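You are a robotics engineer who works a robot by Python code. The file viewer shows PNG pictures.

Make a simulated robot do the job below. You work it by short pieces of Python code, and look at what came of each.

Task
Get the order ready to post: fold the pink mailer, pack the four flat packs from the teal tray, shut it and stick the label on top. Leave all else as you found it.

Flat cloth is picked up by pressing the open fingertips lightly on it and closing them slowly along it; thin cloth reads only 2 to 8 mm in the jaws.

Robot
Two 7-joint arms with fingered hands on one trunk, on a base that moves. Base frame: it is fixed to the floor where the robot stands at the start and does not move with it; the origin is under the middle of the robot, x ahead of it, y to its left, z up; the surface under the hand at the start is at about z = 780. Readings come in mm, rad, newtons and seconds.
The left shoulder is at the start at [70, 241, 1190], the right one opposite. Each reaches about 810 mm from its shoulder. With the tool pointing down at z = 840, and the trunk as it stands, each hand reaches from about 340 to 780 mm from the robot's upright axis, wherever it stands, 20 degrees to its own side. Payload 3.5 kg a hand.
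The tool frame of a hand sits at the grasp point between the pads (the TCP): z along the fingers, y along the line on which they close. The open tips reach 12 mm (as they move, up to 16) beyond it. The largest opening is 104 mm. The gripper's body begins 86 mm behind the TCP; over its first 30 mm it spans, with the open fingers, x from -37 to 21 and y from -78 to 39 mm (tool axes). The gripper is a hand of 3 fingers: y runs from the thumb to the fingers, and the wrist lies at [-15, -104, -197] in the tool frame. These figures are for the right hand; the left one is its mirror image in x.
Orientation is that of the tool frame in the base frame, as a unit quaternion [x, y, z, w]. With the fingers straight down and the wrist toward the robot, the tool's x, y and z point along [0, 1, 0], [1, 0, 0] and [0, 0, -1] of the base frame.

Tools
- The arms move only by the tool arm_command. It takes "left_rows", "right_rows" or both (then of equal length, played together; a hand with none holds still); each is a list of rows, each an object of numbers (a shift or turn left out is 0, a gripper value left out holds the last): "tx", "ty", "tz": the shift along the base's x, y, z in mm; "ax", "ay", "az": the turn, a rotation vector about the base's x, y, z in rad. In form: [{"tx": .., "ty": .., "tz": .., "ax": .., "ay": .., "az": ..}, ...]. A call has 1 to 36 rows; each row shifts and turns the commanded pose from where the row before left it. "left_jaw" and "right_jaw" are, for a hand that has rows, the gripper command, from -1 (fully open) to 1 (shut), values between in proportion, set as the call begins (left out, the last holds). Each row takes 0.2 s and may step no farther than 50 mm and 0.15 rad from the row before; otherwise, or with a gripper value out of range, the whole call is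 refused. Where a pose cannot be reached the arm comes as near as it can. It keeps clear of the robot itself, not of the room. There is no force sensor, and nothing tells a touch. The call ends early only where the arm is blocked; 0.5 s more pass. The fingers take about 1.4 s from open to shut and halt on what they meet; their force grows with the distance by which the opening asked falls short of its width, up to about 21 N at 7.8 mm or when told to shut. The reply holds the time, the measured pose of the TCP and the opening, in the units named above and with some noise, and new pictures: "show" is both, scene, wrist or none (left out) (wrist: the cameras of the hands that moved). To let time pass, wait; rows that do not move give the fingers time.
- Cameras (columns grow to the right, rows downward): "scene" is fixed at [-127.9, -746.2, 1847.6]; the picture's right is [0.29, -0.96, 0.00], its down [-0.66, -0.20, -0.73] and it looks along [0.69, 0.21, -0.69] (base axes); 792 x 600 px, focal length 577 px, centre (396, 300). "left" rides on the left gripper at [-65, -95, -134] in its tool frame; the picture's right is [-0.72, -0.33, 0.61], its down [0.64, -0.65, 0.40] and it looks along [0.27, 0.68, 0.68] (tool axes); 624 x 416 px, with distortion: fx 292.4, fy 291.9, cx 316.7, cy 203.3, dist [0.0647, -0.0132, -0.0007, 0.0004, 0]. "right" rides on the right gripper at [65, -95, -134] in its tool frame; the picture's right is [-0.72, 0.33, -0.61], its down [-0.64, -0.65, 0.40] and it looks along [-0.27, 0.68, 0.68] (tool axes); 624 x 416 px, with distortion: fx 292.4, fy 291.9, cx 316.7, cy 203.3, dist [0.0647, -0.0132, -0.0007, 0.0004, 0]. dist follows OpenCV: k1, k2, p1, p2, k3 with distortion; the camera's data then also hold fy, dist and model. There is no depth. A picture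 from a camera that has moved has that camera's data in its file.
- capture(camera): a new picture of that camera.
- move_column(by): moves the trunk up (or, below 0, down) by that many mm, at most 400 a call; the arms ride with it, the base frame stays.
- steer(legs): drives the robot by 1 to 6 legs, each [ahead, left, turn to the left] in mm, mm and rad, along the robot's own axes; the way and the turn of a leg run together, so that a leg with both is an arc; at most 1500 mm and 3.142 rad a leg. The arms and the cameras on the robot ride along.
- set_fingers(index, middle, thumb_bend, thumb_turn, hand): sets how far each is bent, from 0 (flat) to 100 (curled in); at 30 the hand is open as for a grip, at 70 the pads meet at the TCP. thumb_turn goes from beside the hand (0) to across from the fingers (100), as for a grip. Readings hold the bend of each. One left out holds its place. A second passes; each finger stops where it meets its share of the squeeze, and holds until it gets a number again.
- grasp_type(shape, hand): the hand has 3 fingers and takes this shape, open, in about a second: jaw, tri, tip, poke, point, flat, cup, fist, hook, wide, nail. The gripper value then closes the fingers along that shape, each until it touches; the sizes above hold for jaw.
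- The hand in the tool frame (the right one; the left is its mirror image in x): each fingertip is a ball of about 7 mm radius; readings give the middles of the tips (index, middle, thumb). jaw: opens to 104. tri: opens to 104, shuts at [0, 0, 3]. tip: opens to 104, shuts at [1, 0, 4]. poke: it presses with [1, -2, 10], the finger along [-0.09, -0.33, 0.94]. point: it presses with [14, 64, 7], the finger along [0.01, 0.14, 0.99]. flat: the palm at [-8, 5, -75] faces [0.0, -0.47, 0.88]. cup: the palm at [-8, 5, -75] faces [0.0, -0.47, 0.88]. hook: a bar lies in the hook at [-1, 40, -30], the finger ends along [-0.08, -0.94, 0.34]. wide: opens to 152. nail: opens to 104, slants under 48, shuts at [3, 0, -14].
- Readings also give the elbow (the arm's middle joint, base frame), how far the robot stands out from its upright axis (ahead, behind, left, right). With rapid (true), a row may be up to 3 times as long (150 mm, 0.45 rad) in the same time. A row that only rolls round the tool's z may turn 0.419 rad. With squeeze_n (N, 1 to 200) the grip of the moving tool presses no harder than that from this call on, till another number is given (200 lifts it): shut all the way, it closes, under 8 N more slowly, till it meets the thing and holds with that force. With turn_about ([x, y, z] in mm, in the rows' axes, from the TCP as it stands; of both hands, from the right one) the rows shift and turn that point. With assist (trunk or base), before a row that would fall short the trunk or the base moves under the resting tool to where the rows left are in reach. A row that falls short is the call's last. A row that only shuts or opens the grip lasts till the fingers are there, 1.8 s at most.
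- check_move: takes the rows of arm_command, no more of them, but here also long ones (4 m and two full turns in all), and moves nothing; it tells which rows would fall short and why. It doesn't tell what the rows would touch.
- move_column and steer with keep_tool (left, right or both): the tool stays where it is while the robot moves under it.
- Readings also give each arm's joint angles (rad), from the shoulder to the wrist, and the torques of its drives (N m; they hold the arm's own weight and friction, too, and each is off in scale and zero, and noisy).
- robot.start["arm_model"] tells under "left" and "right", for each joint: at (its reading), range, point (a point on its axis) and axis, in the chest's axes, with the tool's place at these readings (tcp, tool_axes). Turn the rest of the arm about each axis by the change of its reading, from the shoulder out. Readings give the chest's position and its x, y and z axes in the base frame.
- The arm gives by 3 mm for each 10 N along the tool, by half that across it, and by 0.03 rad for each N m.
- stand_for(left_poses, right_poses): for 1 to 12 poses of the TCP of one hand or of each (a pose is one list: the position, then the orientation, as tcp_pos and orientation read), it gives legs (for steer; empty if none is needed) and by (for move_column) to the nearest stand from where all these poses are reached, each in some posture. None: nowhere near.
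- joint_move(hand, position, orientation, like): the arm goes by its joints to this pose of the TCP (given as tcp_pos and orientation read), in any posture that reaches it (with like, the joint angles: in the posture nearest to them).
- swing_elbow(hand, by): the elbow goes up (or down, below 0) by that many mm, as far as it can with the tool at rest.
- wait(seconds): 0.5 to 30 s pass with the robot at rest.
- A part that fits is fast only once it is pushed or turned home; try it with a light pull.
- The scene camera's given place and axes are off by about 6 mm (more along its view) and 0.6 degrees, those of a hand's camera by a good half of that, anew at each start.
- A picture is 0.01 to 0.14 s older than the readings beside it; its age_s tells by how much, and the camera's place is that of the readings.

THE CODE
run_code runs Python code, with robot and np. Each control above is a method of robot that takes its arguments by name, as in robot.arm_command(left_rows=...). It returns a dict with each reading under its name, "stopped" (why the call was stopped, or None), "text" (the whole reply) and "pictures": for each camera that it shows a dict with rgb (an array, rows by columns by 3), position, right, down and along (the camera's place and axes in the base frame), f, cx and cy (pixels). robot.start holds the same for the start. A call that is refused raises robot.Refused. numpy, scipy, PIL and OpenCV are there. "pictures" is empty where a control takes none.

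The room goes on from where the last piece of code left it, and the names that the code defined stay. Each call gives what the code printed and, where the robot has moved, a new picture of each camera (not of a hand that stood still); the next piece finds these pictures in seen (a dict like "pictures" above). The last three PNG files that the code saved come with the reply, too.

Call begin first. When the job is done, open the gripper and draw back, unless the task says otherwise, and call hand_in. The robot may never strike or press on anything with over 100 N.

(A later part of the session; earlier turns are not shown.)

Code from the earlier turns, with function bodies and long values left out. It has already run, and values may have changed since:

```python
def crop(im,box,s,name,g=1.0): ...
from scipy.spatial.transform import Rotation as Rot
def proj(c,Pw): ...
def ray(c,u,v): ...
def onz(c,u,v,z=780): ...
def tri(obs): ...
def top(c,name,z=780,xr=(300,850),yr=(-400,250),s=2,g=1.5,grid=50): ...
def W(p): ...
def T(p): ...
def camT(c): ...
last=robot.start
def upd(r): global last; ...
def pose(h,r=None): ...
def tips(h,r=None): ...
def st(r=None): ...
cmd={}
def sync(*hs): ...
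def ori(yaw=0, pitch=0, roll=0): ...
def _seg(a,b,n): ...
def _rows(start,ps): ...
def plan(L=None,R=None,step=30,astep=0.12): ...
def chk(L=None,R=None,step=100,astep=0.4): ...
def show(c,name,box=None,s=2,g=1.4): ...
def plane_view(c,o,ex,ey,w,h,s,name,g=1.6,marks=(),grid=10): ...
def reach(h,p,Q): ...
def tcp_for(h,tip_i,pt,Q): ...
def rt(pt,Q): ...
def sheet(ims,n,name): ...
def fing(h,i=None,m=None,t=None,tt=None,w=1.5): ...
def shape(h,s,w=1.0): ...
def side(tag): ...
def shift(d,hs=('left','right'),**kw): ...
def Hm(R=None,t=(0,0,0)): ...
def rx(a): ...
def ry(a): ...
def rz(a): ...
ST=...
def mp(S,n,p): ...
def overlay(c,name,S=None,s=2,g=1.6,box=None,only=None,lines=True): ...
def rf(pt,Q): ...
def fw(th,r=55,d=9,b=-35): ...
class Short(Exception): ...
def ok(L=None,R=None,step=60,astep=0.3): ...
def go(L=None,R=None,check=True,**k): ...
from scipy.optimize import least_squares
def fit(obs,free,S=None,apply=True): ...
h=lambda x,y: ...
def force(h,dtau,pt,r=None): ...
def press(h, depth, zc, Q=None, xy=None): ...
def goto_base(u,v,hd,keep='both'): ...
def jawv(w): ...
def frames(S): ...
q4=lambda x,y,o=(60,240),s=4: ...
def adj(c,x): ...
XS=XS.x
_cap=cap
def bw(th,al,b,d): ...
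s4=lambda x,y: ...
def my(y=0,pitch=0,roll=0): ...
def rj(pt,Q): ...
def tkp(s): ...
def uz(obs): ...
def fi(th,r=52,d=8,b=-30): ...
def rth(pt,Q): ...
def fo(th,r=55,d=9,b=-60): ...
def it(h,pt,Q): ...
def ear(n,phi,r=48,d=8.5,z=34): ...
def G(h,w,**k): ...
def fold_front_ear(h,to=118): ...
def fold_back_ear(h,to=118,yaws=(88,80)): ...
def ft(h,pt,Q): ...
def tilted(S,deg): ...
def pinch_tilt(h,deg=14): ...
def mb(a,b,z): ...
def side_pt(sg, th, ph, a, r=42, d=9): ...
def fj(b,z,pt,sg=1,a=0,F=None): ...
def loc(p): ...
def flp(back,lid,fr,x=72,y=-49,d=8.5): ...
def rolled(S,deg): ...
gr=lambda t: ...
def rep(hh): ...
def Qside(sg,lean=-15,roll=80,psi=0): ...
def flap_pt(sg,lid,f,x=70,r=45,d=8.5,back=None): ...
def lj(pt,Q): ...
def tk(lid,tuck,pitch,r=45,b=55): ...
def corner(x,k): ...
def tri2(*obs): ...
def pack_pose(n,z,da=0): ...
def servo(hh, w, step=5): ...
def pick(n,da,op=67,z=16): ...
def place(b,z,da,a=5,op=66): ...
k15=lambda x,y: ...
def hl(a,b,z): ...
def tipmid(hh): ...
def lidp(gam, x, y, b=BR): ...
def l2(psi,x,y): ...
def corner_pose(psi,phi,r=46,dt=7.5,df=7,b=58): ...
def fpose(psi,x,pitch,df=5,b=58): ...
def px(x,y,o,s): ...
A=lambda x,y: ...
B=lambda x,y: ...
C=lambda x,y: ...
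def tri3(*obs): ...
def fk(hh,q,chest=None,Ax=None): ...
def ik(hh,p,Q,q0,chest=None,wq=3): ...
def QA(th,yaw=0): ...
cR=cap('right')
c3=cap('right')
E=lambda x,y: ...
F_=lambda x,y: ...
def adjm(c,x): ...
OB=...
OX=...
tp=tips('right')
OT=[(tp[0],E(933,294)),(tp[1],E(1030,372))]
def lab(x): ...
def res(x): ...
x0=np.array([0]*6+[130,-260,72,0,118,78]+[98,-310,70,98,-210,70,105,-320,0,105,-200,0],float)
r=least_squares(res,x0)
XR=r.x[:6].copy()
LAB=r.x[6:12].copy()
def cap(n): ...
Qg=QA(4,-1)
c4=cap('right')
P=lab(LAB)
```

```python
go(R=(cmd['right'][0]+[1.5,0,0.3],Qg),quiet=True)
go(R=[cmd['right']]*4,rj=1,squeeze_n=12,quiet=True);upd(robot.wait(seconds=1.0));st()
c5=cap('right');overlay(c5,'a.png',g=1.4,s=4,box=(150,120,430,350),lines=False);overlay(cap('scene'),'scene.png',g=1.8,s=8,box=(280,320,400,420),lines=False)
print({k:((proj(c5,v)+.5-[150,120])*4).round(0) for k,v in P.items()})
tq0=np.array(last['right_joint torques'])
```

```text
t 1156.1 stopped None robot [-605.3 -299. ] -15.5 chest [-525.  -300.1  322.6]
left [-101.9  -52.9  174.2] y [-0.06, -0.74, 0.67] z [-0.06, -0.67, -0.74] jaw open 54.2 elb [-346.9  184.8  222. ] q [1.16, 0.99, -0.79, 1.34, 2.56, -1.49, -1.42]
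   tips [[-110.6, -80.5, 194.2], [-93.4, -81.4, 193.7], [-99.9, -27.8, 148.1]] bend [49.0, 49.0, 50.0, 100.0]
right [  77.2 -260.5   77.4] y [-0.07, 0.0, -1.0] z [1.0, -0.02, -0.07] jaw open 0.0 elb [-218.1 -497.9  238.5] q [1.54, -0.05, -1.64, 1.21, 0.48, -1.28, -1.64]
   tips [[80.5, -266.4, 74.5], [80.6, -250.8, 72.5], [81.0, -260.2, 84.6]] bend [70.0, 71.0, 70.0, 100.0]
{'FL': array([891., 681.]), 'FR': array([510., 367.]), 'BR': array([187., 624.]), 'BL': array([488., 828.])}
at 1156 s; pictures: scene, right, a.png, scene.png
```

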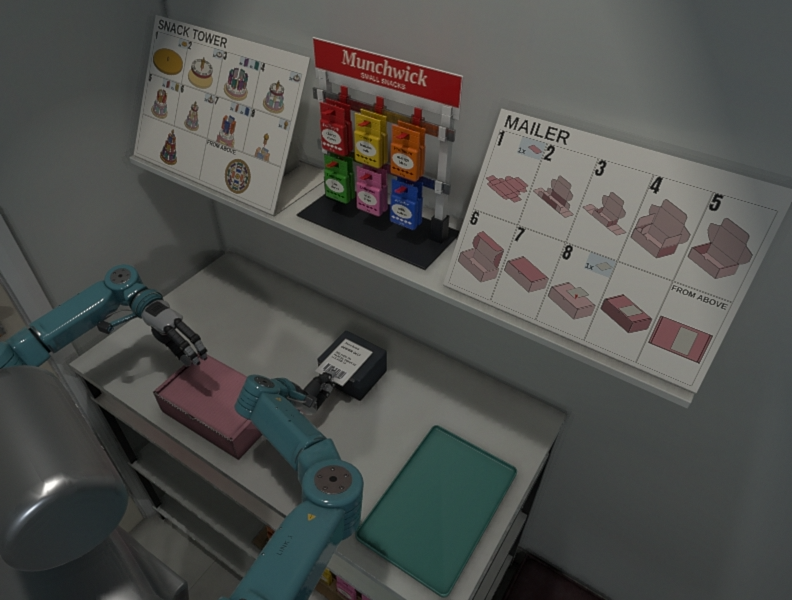

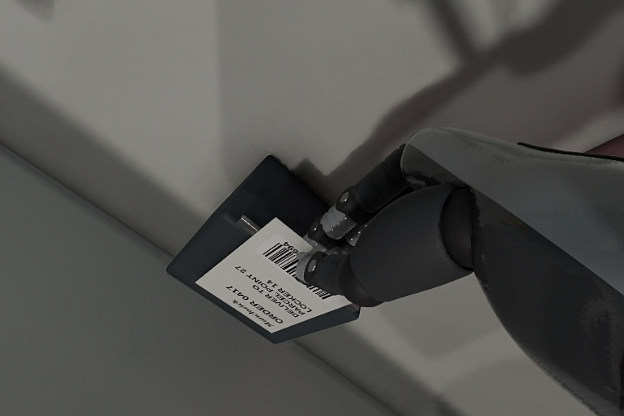

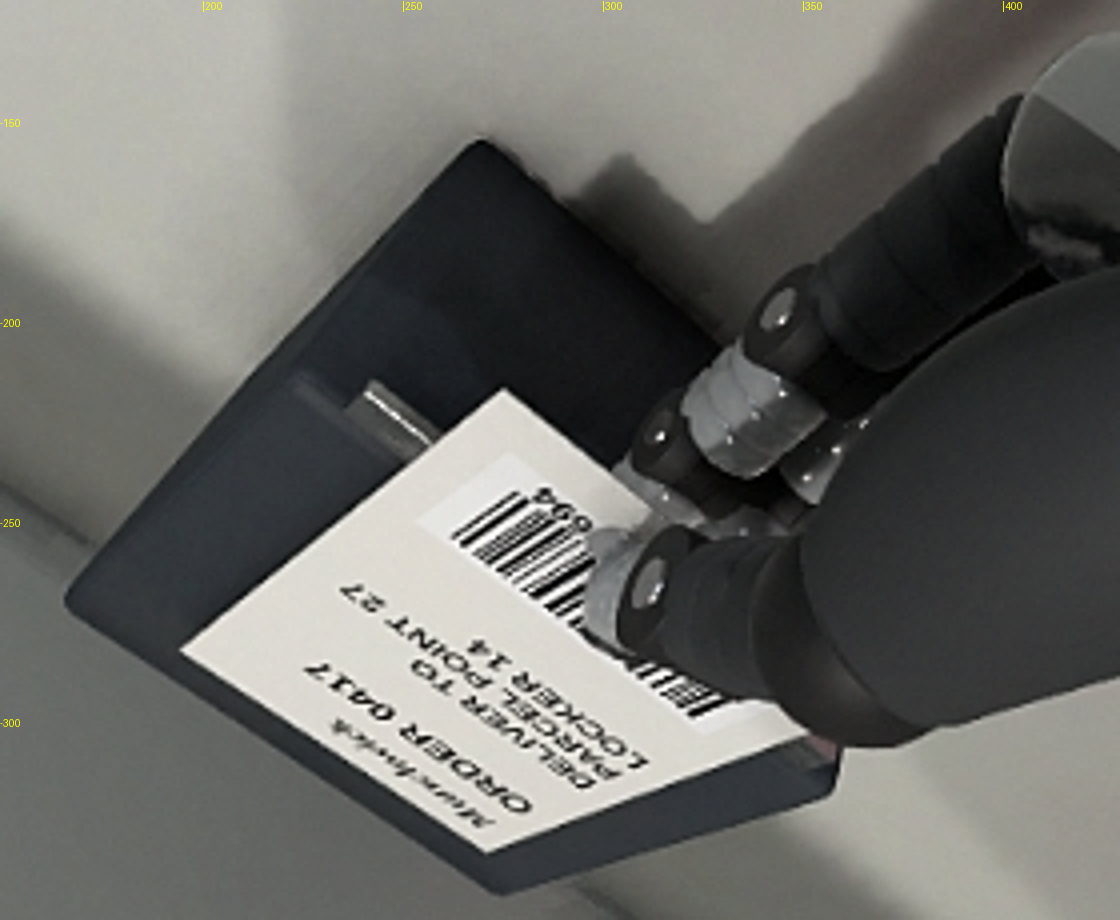

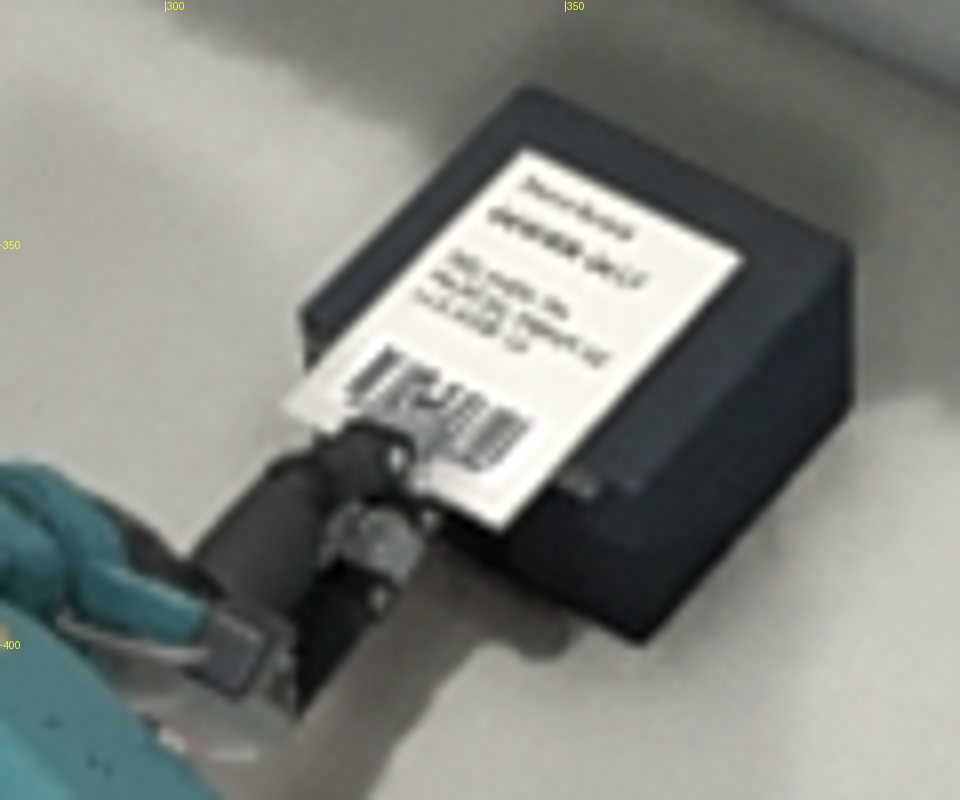

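```python
p0=cmd['right'][0].copy()
go(R=[(p0+[-2,0,6],Qg),(p0+[-12,0,25],Qg)],step=3,quiet=True);upd(robot.wait(seconds=0.6));st()
c6=cap('right');overlay(c6,'a.png',g=1.4,s=4,box=(150,120,430,350),lines=False);overlay(cap('scene'),'scene.png',g=1.8,s=8,box=(280,320,400,420),lines=False)
overlay(cap('left'),'left.png',g=1.8,lines=False)
```

```text
t 1159.3 stopped None robot [-605.3 -299. ] -15.5 chest [-525.  -300.1  322.6]
left [-101.8  -52.8  174.2] y [-0.06, -0.74, 0.67] z [-0.06, -0.67, -0.74] jaw open 54.2 elb [-346.9  184.8  222. ] q [1.16, 0.99, -0.79, 1.34, 2.56, -1.49, -1.42]
   tips [[-110.5, -80.5, 194.2], [-93.3, -81.4, 193.7], [-99.8, -27.8, 148.1]] bend [49.0, 49.0, 50.0, 100.0]
right [  67.2 -260.2  102. ] y [-0.07, 0.0, -1.0] z [1.0, -0.02, -0.07] jaw open 0.0 elb [-212.7 -505.3  251.5] q [1.58, -0.03, -1.61, 1.31, 0.51, -1.36, -1.64]
   tips [[70.6, -266.2, 99.1], [70.7, -250.6, 97.1], [71.1, -260.0, 109.3]] bend [70.0, 71.0, 70.0, 100.0]
at 1159 s; pictures: scene, right, a.png, scene.png, left.png
```

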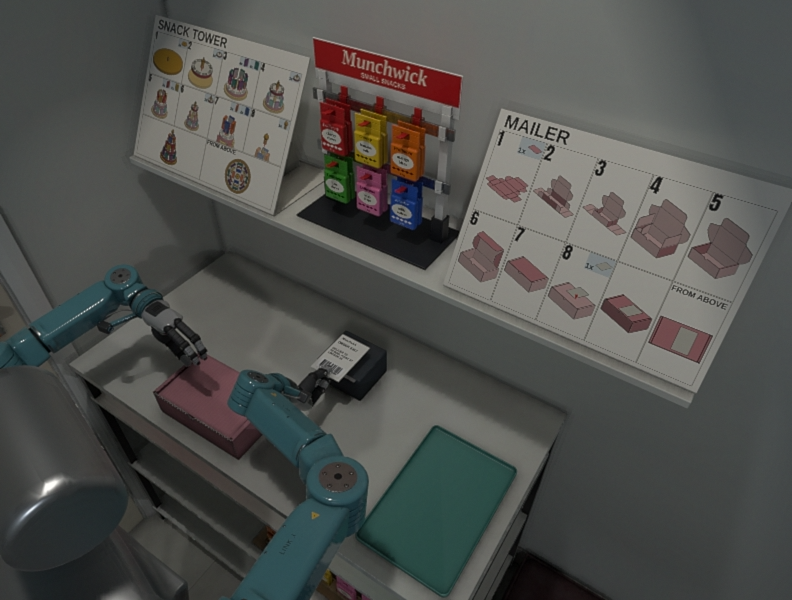

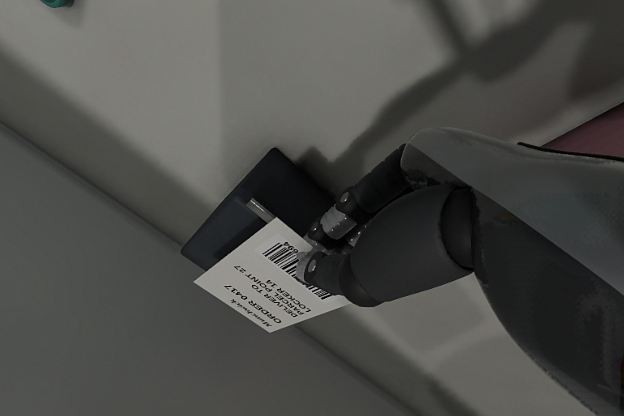

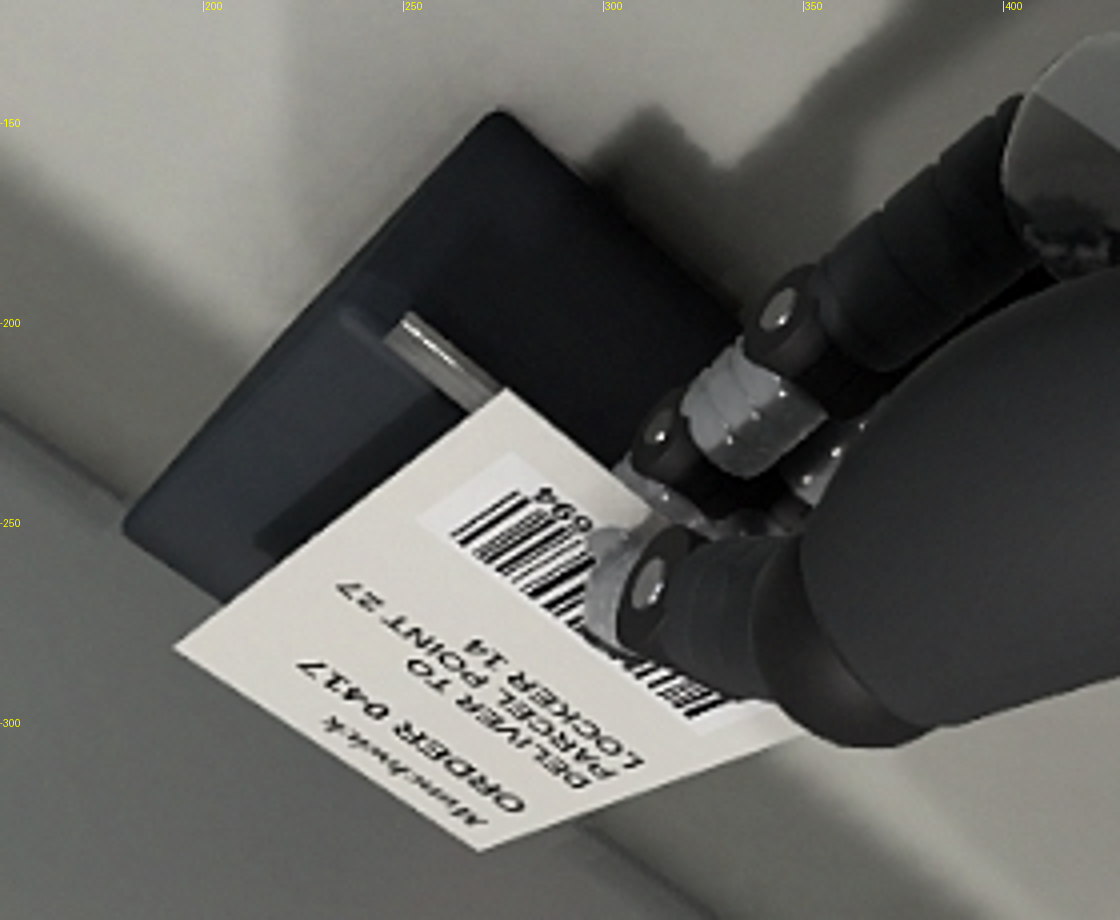

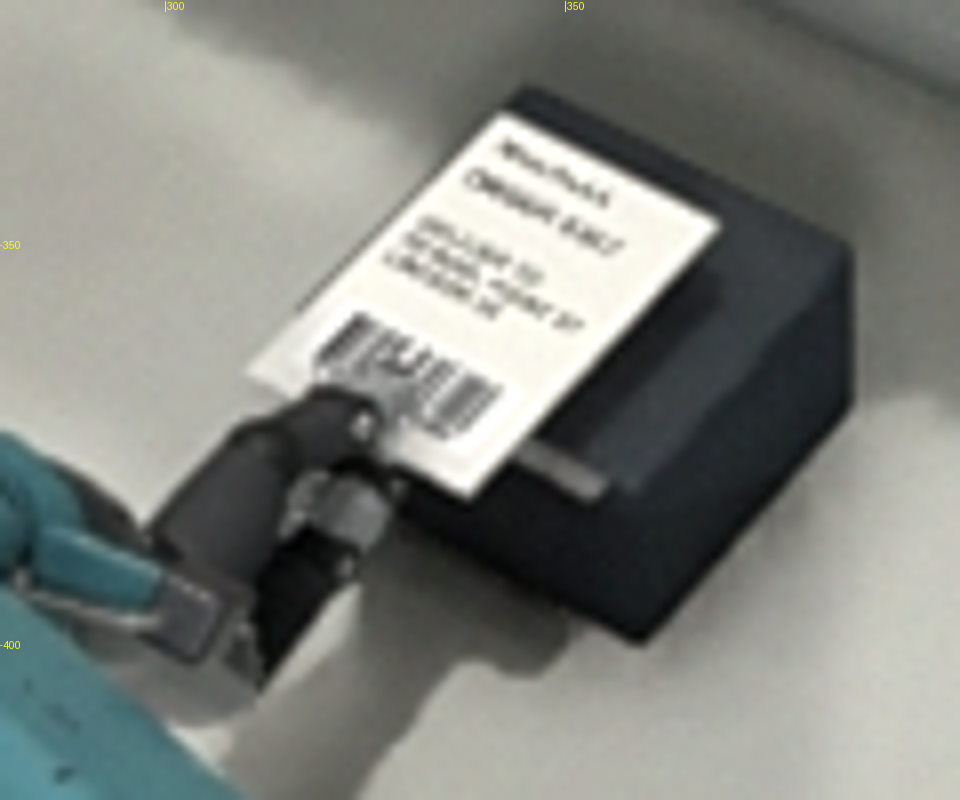

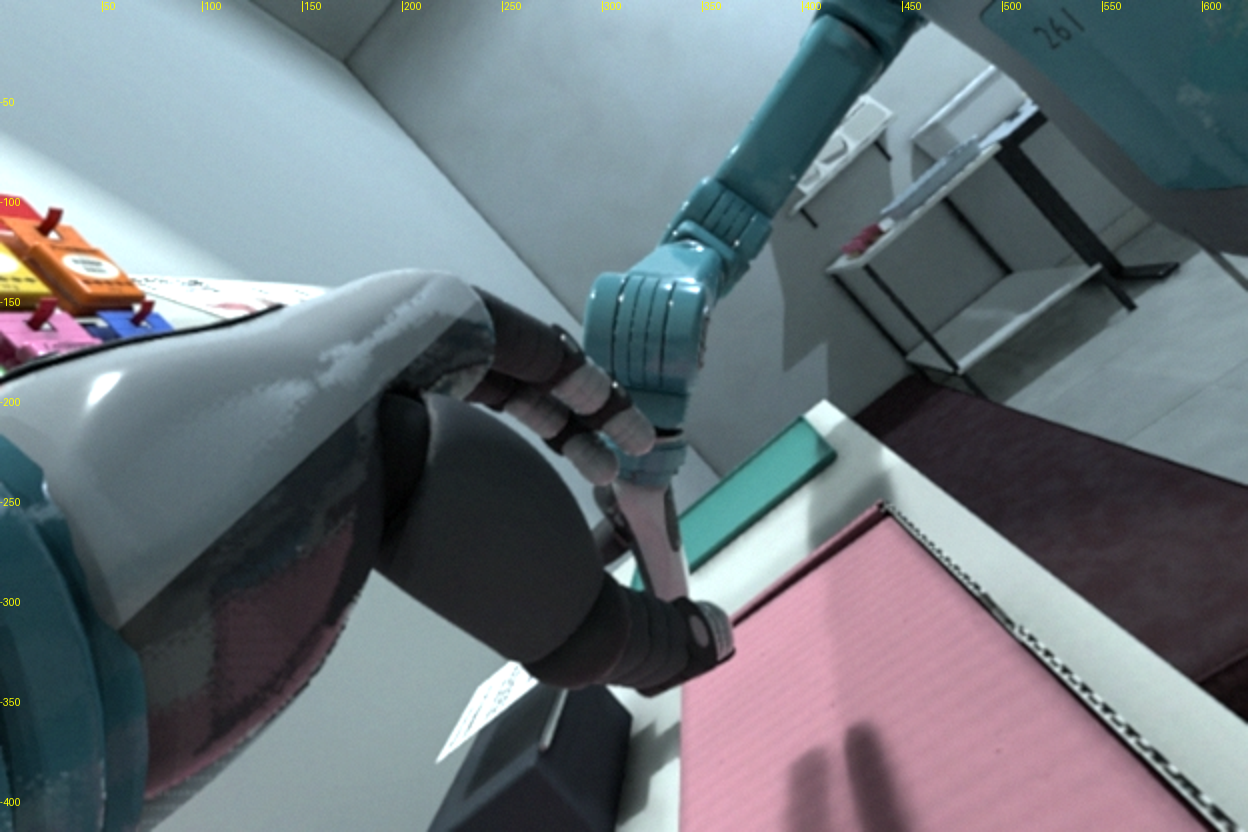

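```python
cS=cap('scene')
ims=[np.asarray(_cap('scene')['rgb'],float) for _ in range(6)];cS['rgb']=np.mean(ims,0).astype(np.uint8)
overlay(cS,'b.png',g=2.2,s=8,box=(540,260,725,380),lines=False)
cL=cap('left');overlay(cL,'c.png',g=1.6,s=8,box=(200,320,300,400),lines=False)
G6=lambda x,y:(c6,px(x,y,(150,120),4)); S6=lambda x,y:(cS,px(x,y,(280,320),8))
p,Q=pose('right')
def labP(x):
    Rl=Rot.from_euler('zyx',x[3:6],degrees=True)
    return {k:x[:3]+Rl.apply([sx*57.1,sy*38.15,0]) for k,(sx,sy) in dict(FL=(-1,1),FR=(-1,-1),BR=(1,-1),BL=(1,1)).items()}
O={'FR':[G6(507,388),S6(470,499)],'BR':[G6(173,648),S6(722,222)],'BL':[G6(479,852),S6(503,110),(cL,px(436,763,(0,0),2))],'FL':[S6(244,374)]}
def res(x):
    P=labP(x);o=[]
    for k in O:
        for c,q in O[k]:o+=list((1 if c is c6 else 0.5)*(proj(c,P[k])+(x[6:8] if c is cS else 0)-q))
    Rl=Rot.from_euler('zyx',x[3:6],degrees=True);tp=tips('right');mid=(tp[0]+tp[1])/4+tp[2]/2
    o+=[(mid-x[:3])@Rl.apply([0,0,1])/1.0]
    return np.array(o)
r=least_squares(res,[110,-260,104,0,0,0,0,0]);print(r.x.round(1),r.fun.round(1))
LT=(Q.inv().apply(r.x[:3]-p),Q.inv()*Rot.from_euler('zyx',r.x[3:6],degrees=True));print(LT[0],LT[1].as_matrix().round(3))
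```

```text
[ 114.6 -259.1  105.    -1.3   -1.4   -0.3    2.1   -1.7] [ 0.  -0.2 -0.3 -0.2  0.2  0.2 -0.1  0.2 -0.1 -0.2  0.2  0.2 -0.4  0.1  0.1 -0.2 -0.2]
[-2.2 -6.2 47. ] [[ 0.  -1.  -0. ]
 [-0.1  0.  -1. ]
 [ 1.   0.  -0.1]]
at 1159 s; pictures: b.png, c.png
```

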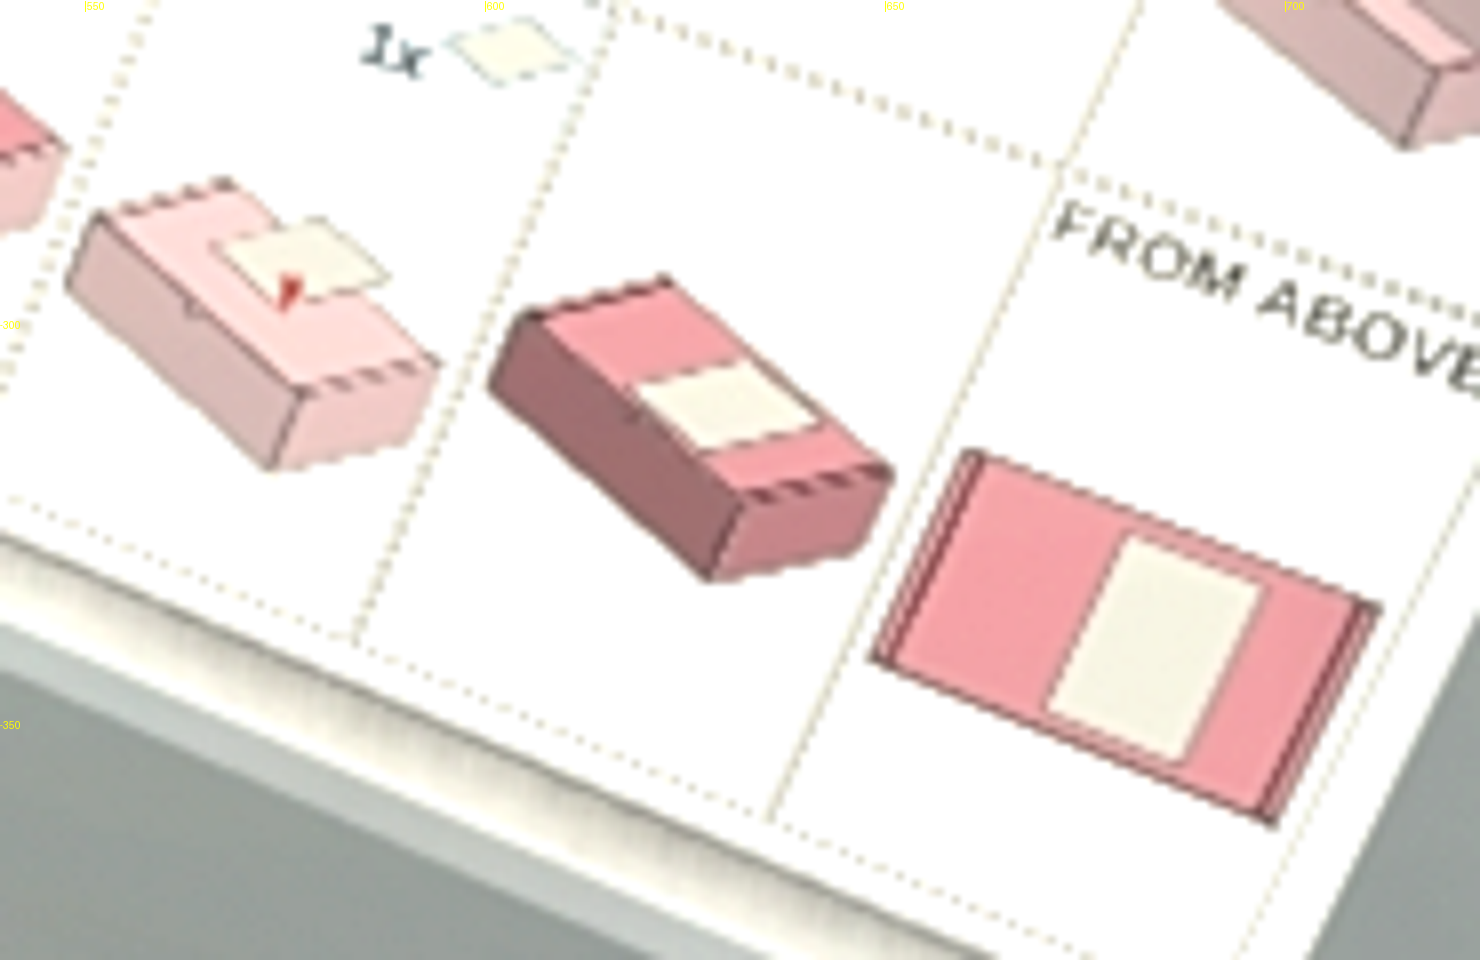

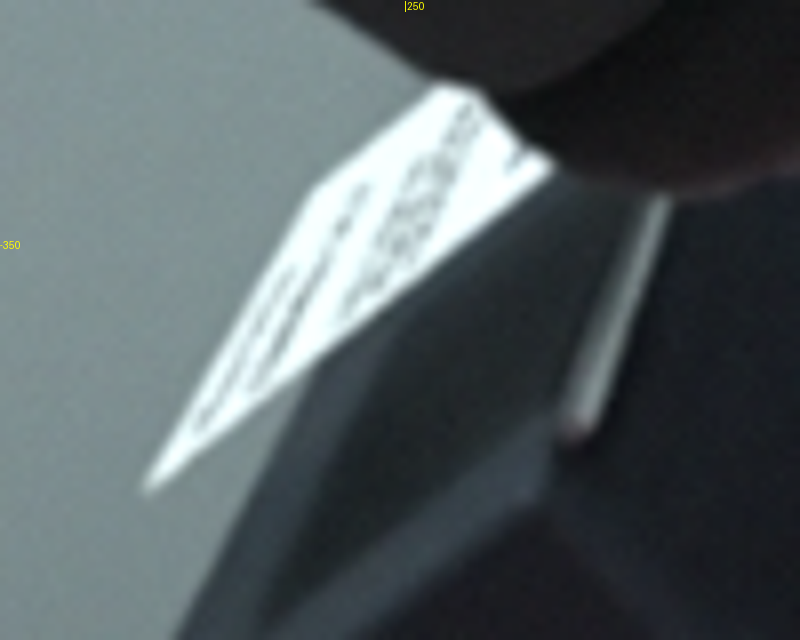

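```python
LB=-15
def lpose(slope,gap,a=0.5,b=None,yaw=0):
    # right-hand pose: label sloping down to its far edge, which is gap above the lid
    b=LB if b is None else b
    Rl=Rot.from_euler('z',ST['yaw']+yaw,degrees=True)*Rot.from_euler('y',slope,degrees=True)
    far=mb(a+57.1,b,ZL+gap);cen=far-Rl.apply([57.1,0,0]);Q=Rl*LT[1].inv();return (cen-Q.apply(LT[0]),Q)
ZL=73.5
Qk=ori(-90,pitch=24);PK=np.array([-1,-2,10.])
def pk(a,b,z): return (mb(a,b,z)-Qk.apply(PK),Qk)
w=lpose(16,0);print(w[0],reach('right',*w))
q,e=ik('right',*w,np.array(last['right_joint angles']));print(q.round(2).tolist(),e,fk('right',q)[2][3])
go(L=[pk(60,50,165)],quiet=True);shape('left','poke',1.0)
print(ok(None,[(np.array([0,-255,150.]),Qg),lpose(16,45,b=-120),lpose(16,45),lpose(16,0)]))
st()
```

```text
[-130.4  -95.2  100.6] (516, array([-275.8,  -81. ,  269.4]))
[1.6, -0.39, -1.57, 1.39, 0.82, -1.61, -1.43] 17.734386878685342 [-243.2 -399.   264.6]
['right hand would fall short: row 7, 8 (row 7: joint 2 at its end (1 is at the shoulder); short by 35.0 mm and 0.0 rad; no clear posture reaches the last pose from here; it does with the base 71.0 mm ahead and 71.0 to the left; it does with the tool turned by [0.122, 0.157, 0.175] rad about the base axes; with assist the robot looks for a place from which the rows are in reach)']
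t 1162.9 stopped None robot [-605.3 -299. ] -15.5 chest [-525.  -300.1  322.6]
left [-27.4 -27.3 175.9] y [0.0, -0.92, 0.4] z [-0.0, -0.4, -0.92] poke open 0.0 elb [-285.7  144.1  261.8] q [1.47, 0.81, -0.9, 1.01, 2.2, -1.62, -1.34]
   tips [[-31.3, -26.3, 173.2], [-18.5, -4.6, 217.7], [-33.4, -8.4, 212.7]] bend [71.0, 93.0, 100.0, 100.0]
right [  67.2 -260.1  101.9] y [-0.07, 0.0, -1.0] z [1.0, -0.02, -0.07] jaw open 0.0 elb [-212.7 -505.3  251.5] q [1.58, -0.03, -1.61, 1.31, 0.51, -1.36, -1.64]
   tips [[70.6, -266.1, 99.0], [70.6, -249.7, 98.3], [71.0, -259.9, 109.2]] bend [70.0, 71.0, 70.0, 100.0]
at 1163 s; pictures: scene, left
```

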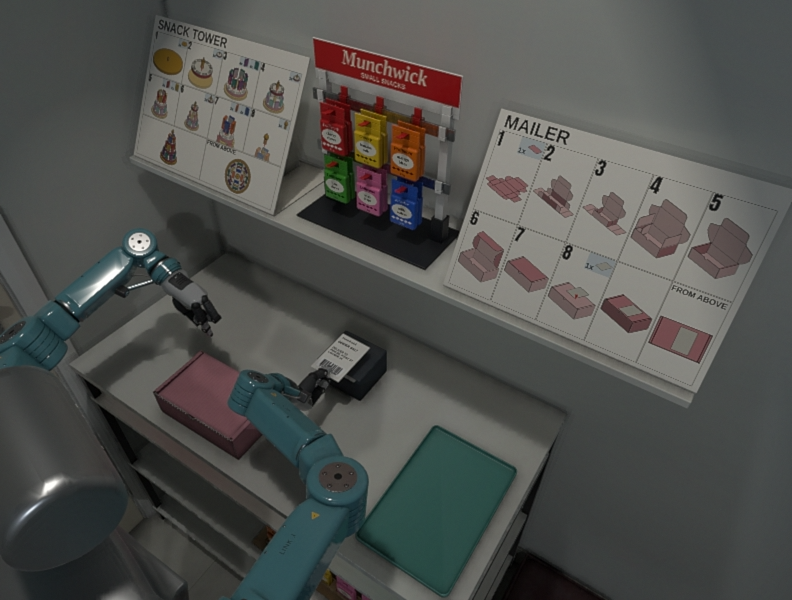

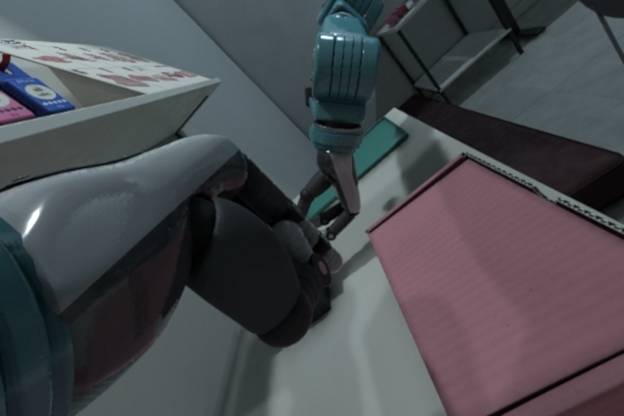

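```python
ch=T(last['chest position'])+[0,85,0]
for w_ in [lpose(16,0),lpose(16,45),(lpose(16,0)[0]+[-50,0,0],lpose(16,0)[1])]:
    q,e=ik('right',*w_,np.array(last['right_joint angles']),chest=ch);print(q.round(2).tolist(),round(e,1),fk('right',q,ch)[2][3])
q,e=ik('left',*pk(48,LB,75),np.array(last['left_joint angles']),chest=ch);print(q.round(2).tolist(),round(e,1),fk('left',q,ch)[2][3])
go(R=[(np.array([20,-258,145.]),Qg)],step=12,quiet=True)
goto_base(-605,-214,0,keep='both');st()
print(ok(None,[lpose(16,45,b=-120),lpose(16,45),lpose(16,0),(lpose(16,0)[0]+[-50,0,0],lpose(16,0)[1])]))
```

```text
[1.53, -0.24, -1.52, 1.62, 0.76, -1.81, -1.4] 0.0 [-229.8 -355.6  242.8]
[1.61, -0.25, -1.44, 1.63, 0.84, -1.88, -1.42] 0.0 [-225.3 -352.1  268.1]
[1.49, -0.28, -1.54, 1.74, 0.76, -1.93, -1.28] 0.0 [-237.4 -343.8  232.6]
[1.27, 0.67, -0.98, 1.31, 2.08, -1.21, -1.22] 0.0 [-280.3  193.3  204.7]
base None [-604.9 -214.6] -0.1 elbows [-278.4  213.8  250.8] [-211.2 -517.5  268.6]
t 1167.1 stopped None robot [-604.9 -214.6] -15.6 chest [-523.9 -215.8  322.2]
left [-26.3 -25.5 175.9] y [0.0, -0.92, 0.4] z [-0.0, -0.4, -0.92] poke open 0.0 elb [-278.4  213.8  250.8] q [1.45, 0.75, -0.94, 1.22, 2.17, -1.42, -1.17]
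   tips [[-30.2, -24.5, 173.2], [-17.4, -2.7, 217.7], [-32.3, -6.5, 212.7]] bend [71.0, 93.0, 100.0, 100.0]
right [  18.8 -260.3  144.7] y [-0.07, 0.0, -1.0] z [1.0, -0.02, -0.07] jaw open 0.0 elb [-211.2 -517.5  268.6] q [1.63, 0.3, -1.56, 1.82, 0.55, -1.55, -1.59]
   tips [[22.5, -266.2, 140.3], [22.2, -249.9, 141.1], [22.6, -260.1, 152.0]] bend [70.0, 71.0, 70.0, 100.0]
[]
at 1167 s; pictures: scene, right
```

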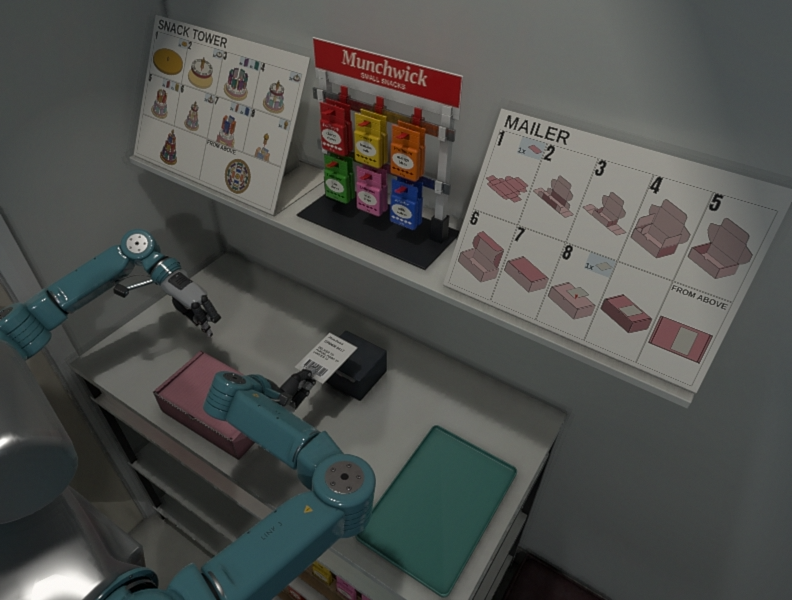

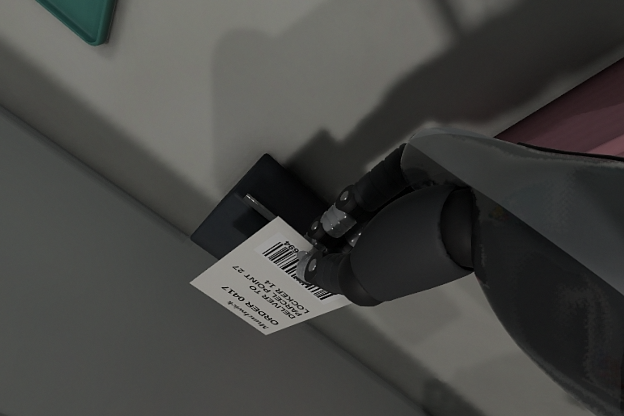

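```python
go(R=[lpose(16,45,b=-120),lpose(16,40),lpose(16,28)],step=14,astep=0.06,quiet=True);upd(robot.wait(seconds=0.6));st()
c7=cap('right');cL=cap('left');cS=cap('scene')
overlay(c7,'a.png',g=1.4,s=2.5,only=['lid']);overlay(cL,'b.png',g=1.6,s=2.5,only=['lid']);overlay(cS,'c.png',g=1.8,s=7,box=(140,330,300,470),only=['lid','front'])
```

```text
!! left elbow [-277.   213.9  252.4]
t 1172.4 stopped None robot [-604.8 -214.4] -15.6 chest [-523.8 -215.7  321.9]
left [-26.3 -25.5 176. ] y [0.0, -0.92, 0.4] z [-0.0, -0.4, -0.92] poke open 0.0 elb [-277.   213.9  252.4] q [1.45, 0.75, -0.94, 1.22, 2.17, -1.42, -1.17]
   tips [[-30.2, -24.5, 173.3], [-17.4, -2.7, 217.8], [-32.3, -6.5, 212.8]] bend [71.0, 93.0, 100.0, 100.0]
right [-128.9  -94.9  129.4] y [-0.37, 0.0, -0.93] z [0.93, 0.0, -0.37] jaw open 0.0 elb [-218.3 -354.5  306.8] q [1.78, -0.24, -1.61, 1.63, 1.01, -1.7, -1.3]
   tips [[-126.5, -100.7, 124.1], [-127.0, -84.4, 125.0], [-123.8, -95.2, 133.2]] bend [70.0, 71.0, 71.0, 100.0]
at 1172 s; pictures: scene, right, a.png, b.png, c.png
```

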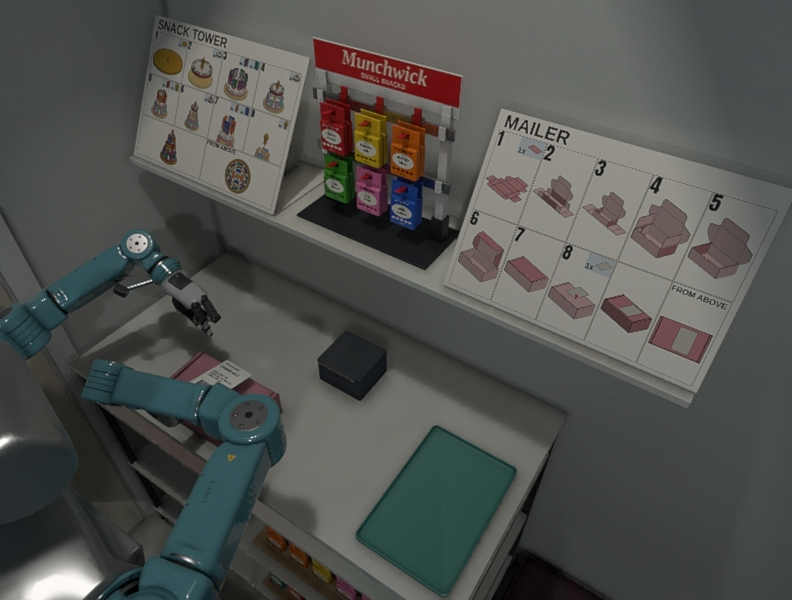

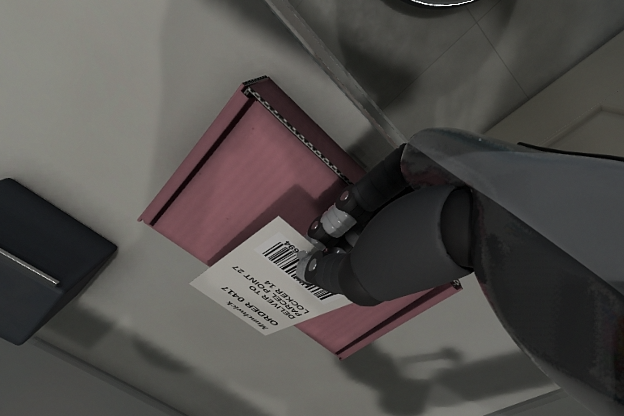

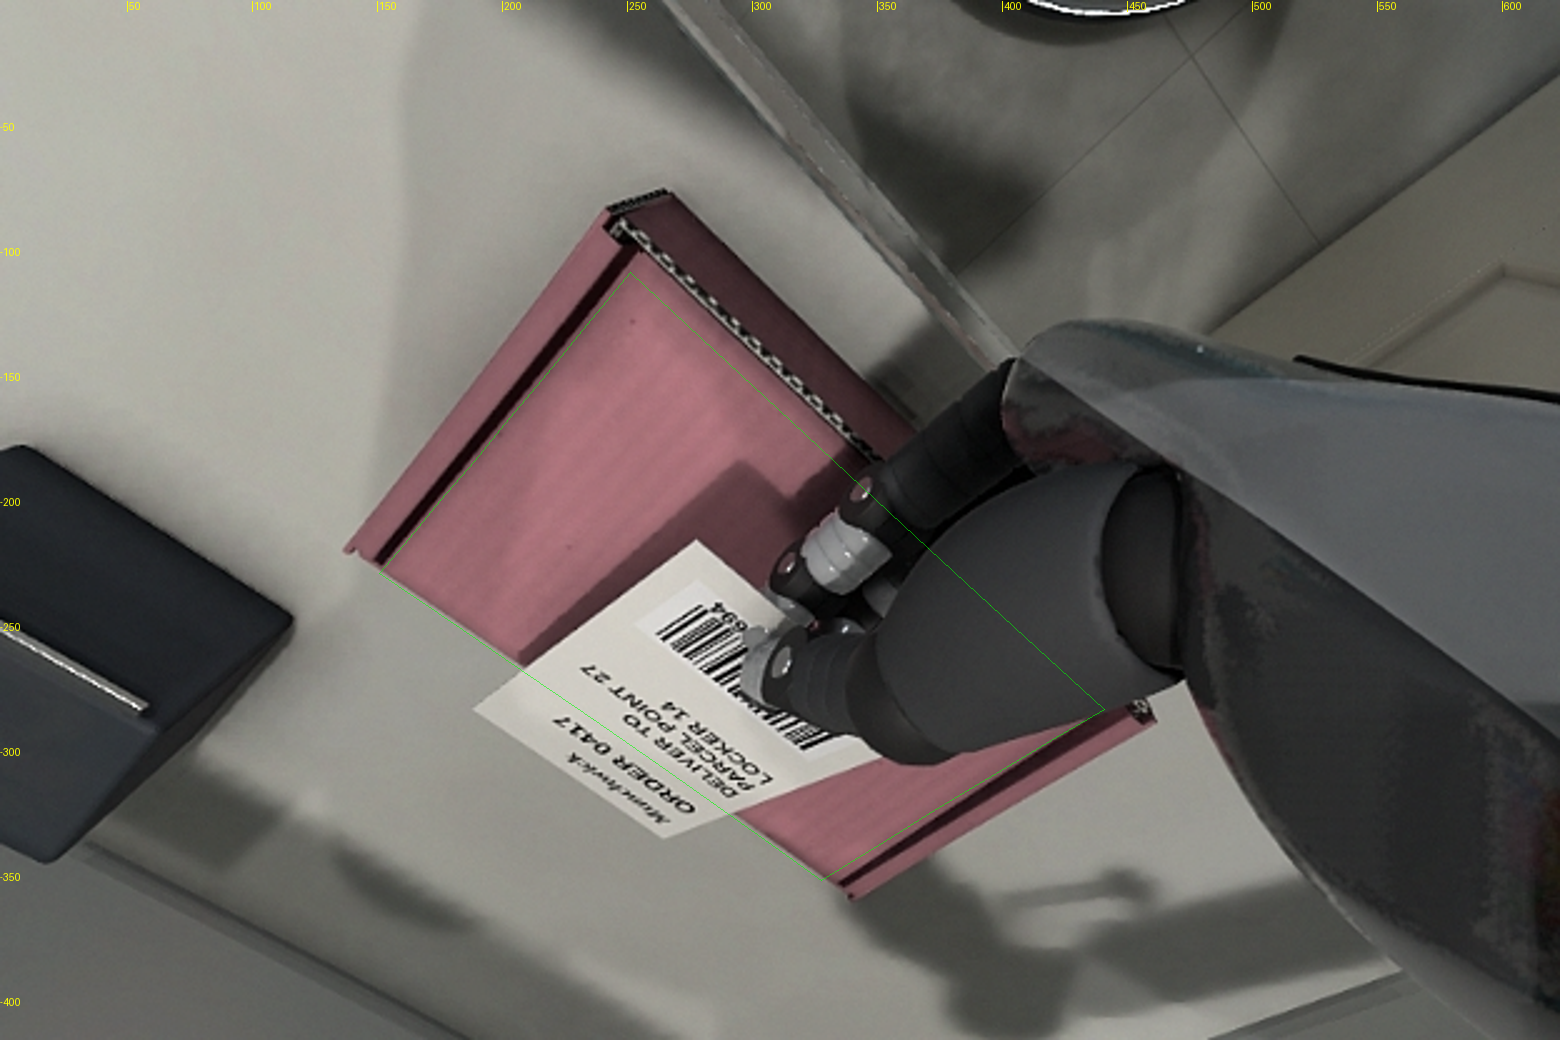

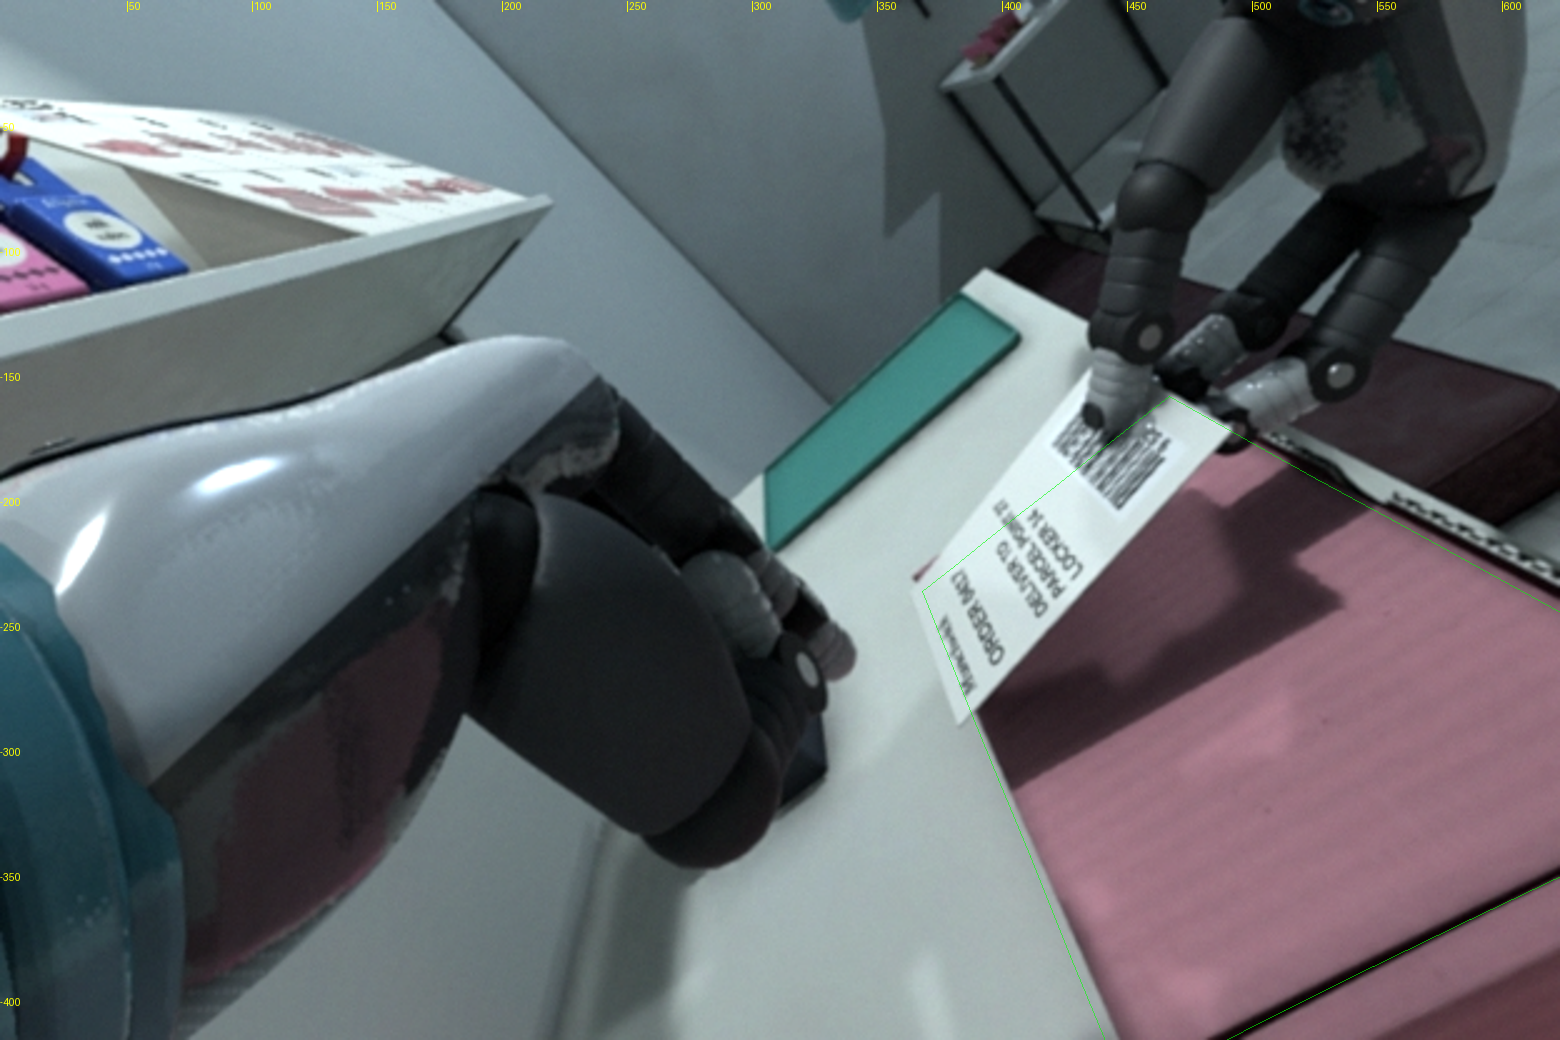

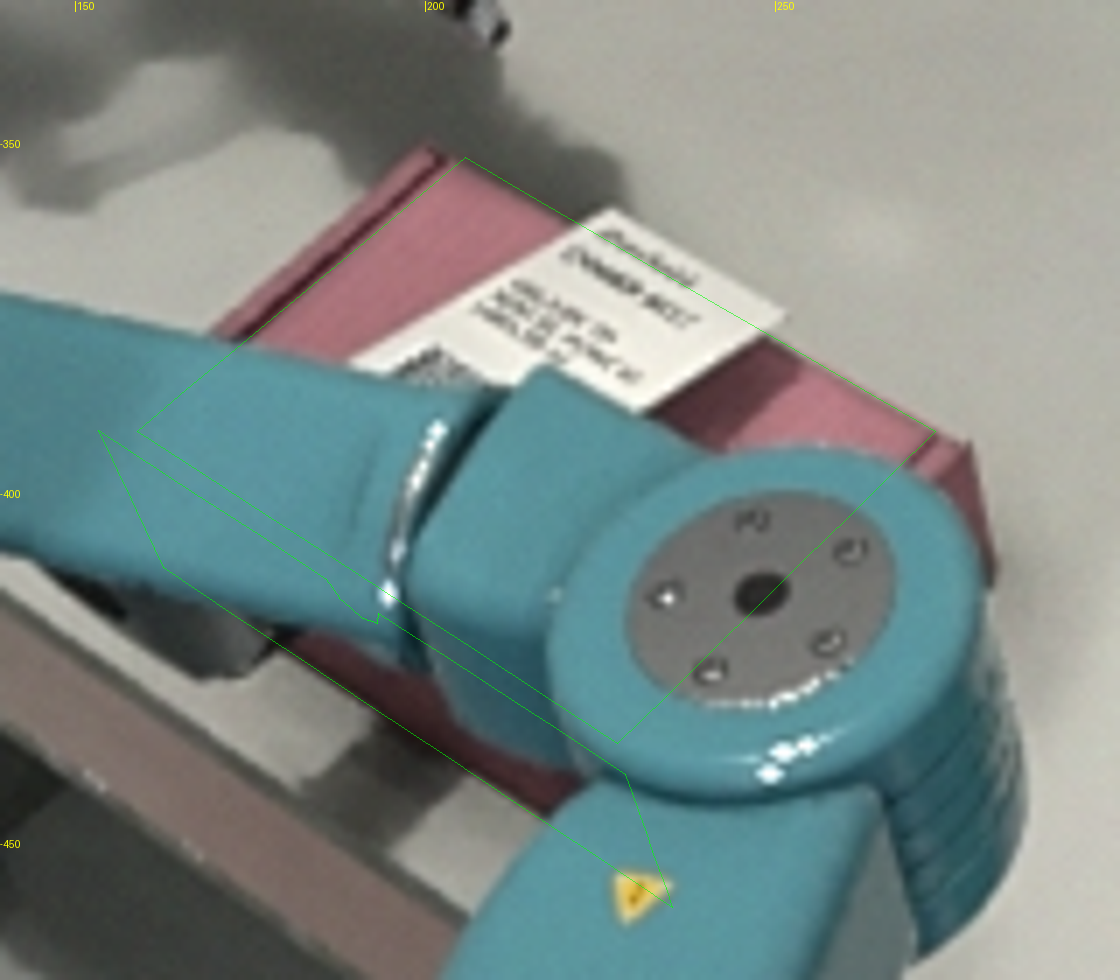

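```python
R7=lambda x,y:(c7,px(x,y,(0,0),2.5)); L7=lambda x,y:(cL,px(x,y,(0,0),2.5)); S7=lambda x,y:(cS,px(x,y,(140,330),7))
for z in (73,75,77):
    print(z,{k:onz(c7,*R7(*v)[1],z)[:2].round(1).tolist() for k,v in dict(BR=(345,550),BL=(851,900),FR=(606,209),FL=(1156,722),lBR=(384,566),lFR=(640,251),lBL=(838,884),botFR=(667,190)).items()})
print('bottom FR',onz(c7,*R7(667,190)[1],1))
print('BR',tri3(R7(345,550),S7(969,442),L7(912,577)),'BL',tri3(R7(851,900),S7(428,144)))
O={'FR':[R7(697,540)],'BR':[R7(472,708),S7(789,313),L7(911,593)],'BL':[R7(666,839),S7(611,208),L7(960,726)],'FL':[L7(1234,427)]}
def res(x):
    P=labP(x);o=[]
    for k in O:
        for c,q in O[k]:o+=list((1 if c is c7 else 0.5)*(proj(c,P[k])+(x[6:8] if c is cS else x[8:10] if c is cL else 0)-q))
    Rl=Rot.from_euler('zyx',x[3:6],degrees=True);tp=tips('right');mid=(tp[0]+tp[1])/4+tp[2]/2
    o+=[(mid-x[:3])@Rl.apply([0,0,1])/1.0]+list(x[6:10]/6)
    return np.array(o)
r=least_squares(res,[-85,-93,115,0,16,0,0,0,0,0]);print(r.x.round(1),r.fun.round(1));print(labP(r.x))
p,Q=pose('right');LT2=(Q.inv().apply(r.x[:3]-p),Q.inv()*Rot.from_euler('zyx',r.x[3:6],degrees=True));print(LT2[0],np.degrees((LT[1].inv()*LT2[1]).as_rotvec()))
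```

```text
73 {'BR': [-17.1, -192.3], 'BL': [-17.5, 39.9], 'FR': [-159.2, -193.5], 'FL': [-160.5, 38.9], 'lBR': [-20.7, -180.4], 'lFR': [-157.3, -181.3], 'lBL': [-20.3, 29.5], 'botFR': [-173.3, -185.2]}
75 {'BR': [-19.1, -192.0], 'BL': [-19.5, 37.8], 'FR': [-159.7, -193.2], 'FL': [-161.0, 36.9], 'lBR': [-22.7, -180.2], 'lFR': [-157.9, -181.1], 'lBL': [-22.3, 27.5], 'botFR': [-173.8, -185.0]}
77 {'BR': [-21.2, -191.7], 'BL': [-21.5, 35.8], 'FR': [-160.3, -192.9], 'FL': [-161.6, 34.8], 'lBR': [-24.7, -180.0], 'lFR': [-158.5, -180.9], 'lBL': [-24.3, 25.5], 'botFR': [-174.2, -184.7]}
bottom FR [-157.9 -193.1    1. ]
BR (array([ -15.9, -192.4,   73. ]), np.float64(1.6)) BL (array([-20.5,  36.7,  76. ]), np.float64(0.2))
[-79.8 -93.  118.   -1.2  14.1   0.6   0.6  -0.5  -2.6  -1.2] [-0.4 -0.1  0.9 -0.  -0.1  0.1 -0.4 -0.2 -0.9 -0.2  0.  -0.1 -0.8  0.5  1.4 -0.3 -0.6  0.1 -0.1 -0.4 -0.2]
{'FL': array([-134.4,  -53.9,  132.2]), 'FR': array([-135.9, -130.1,  131.8]), 'BR': array([ -25.2, -132.2,  103.9]), 'BL': array([-23.6, -55.9, 104.3])}
[-1.7 -7.4 49.9] [ 0.7 -1.9 -1.2]
at 1172 s; pictures: none, as the robot has not moved
```

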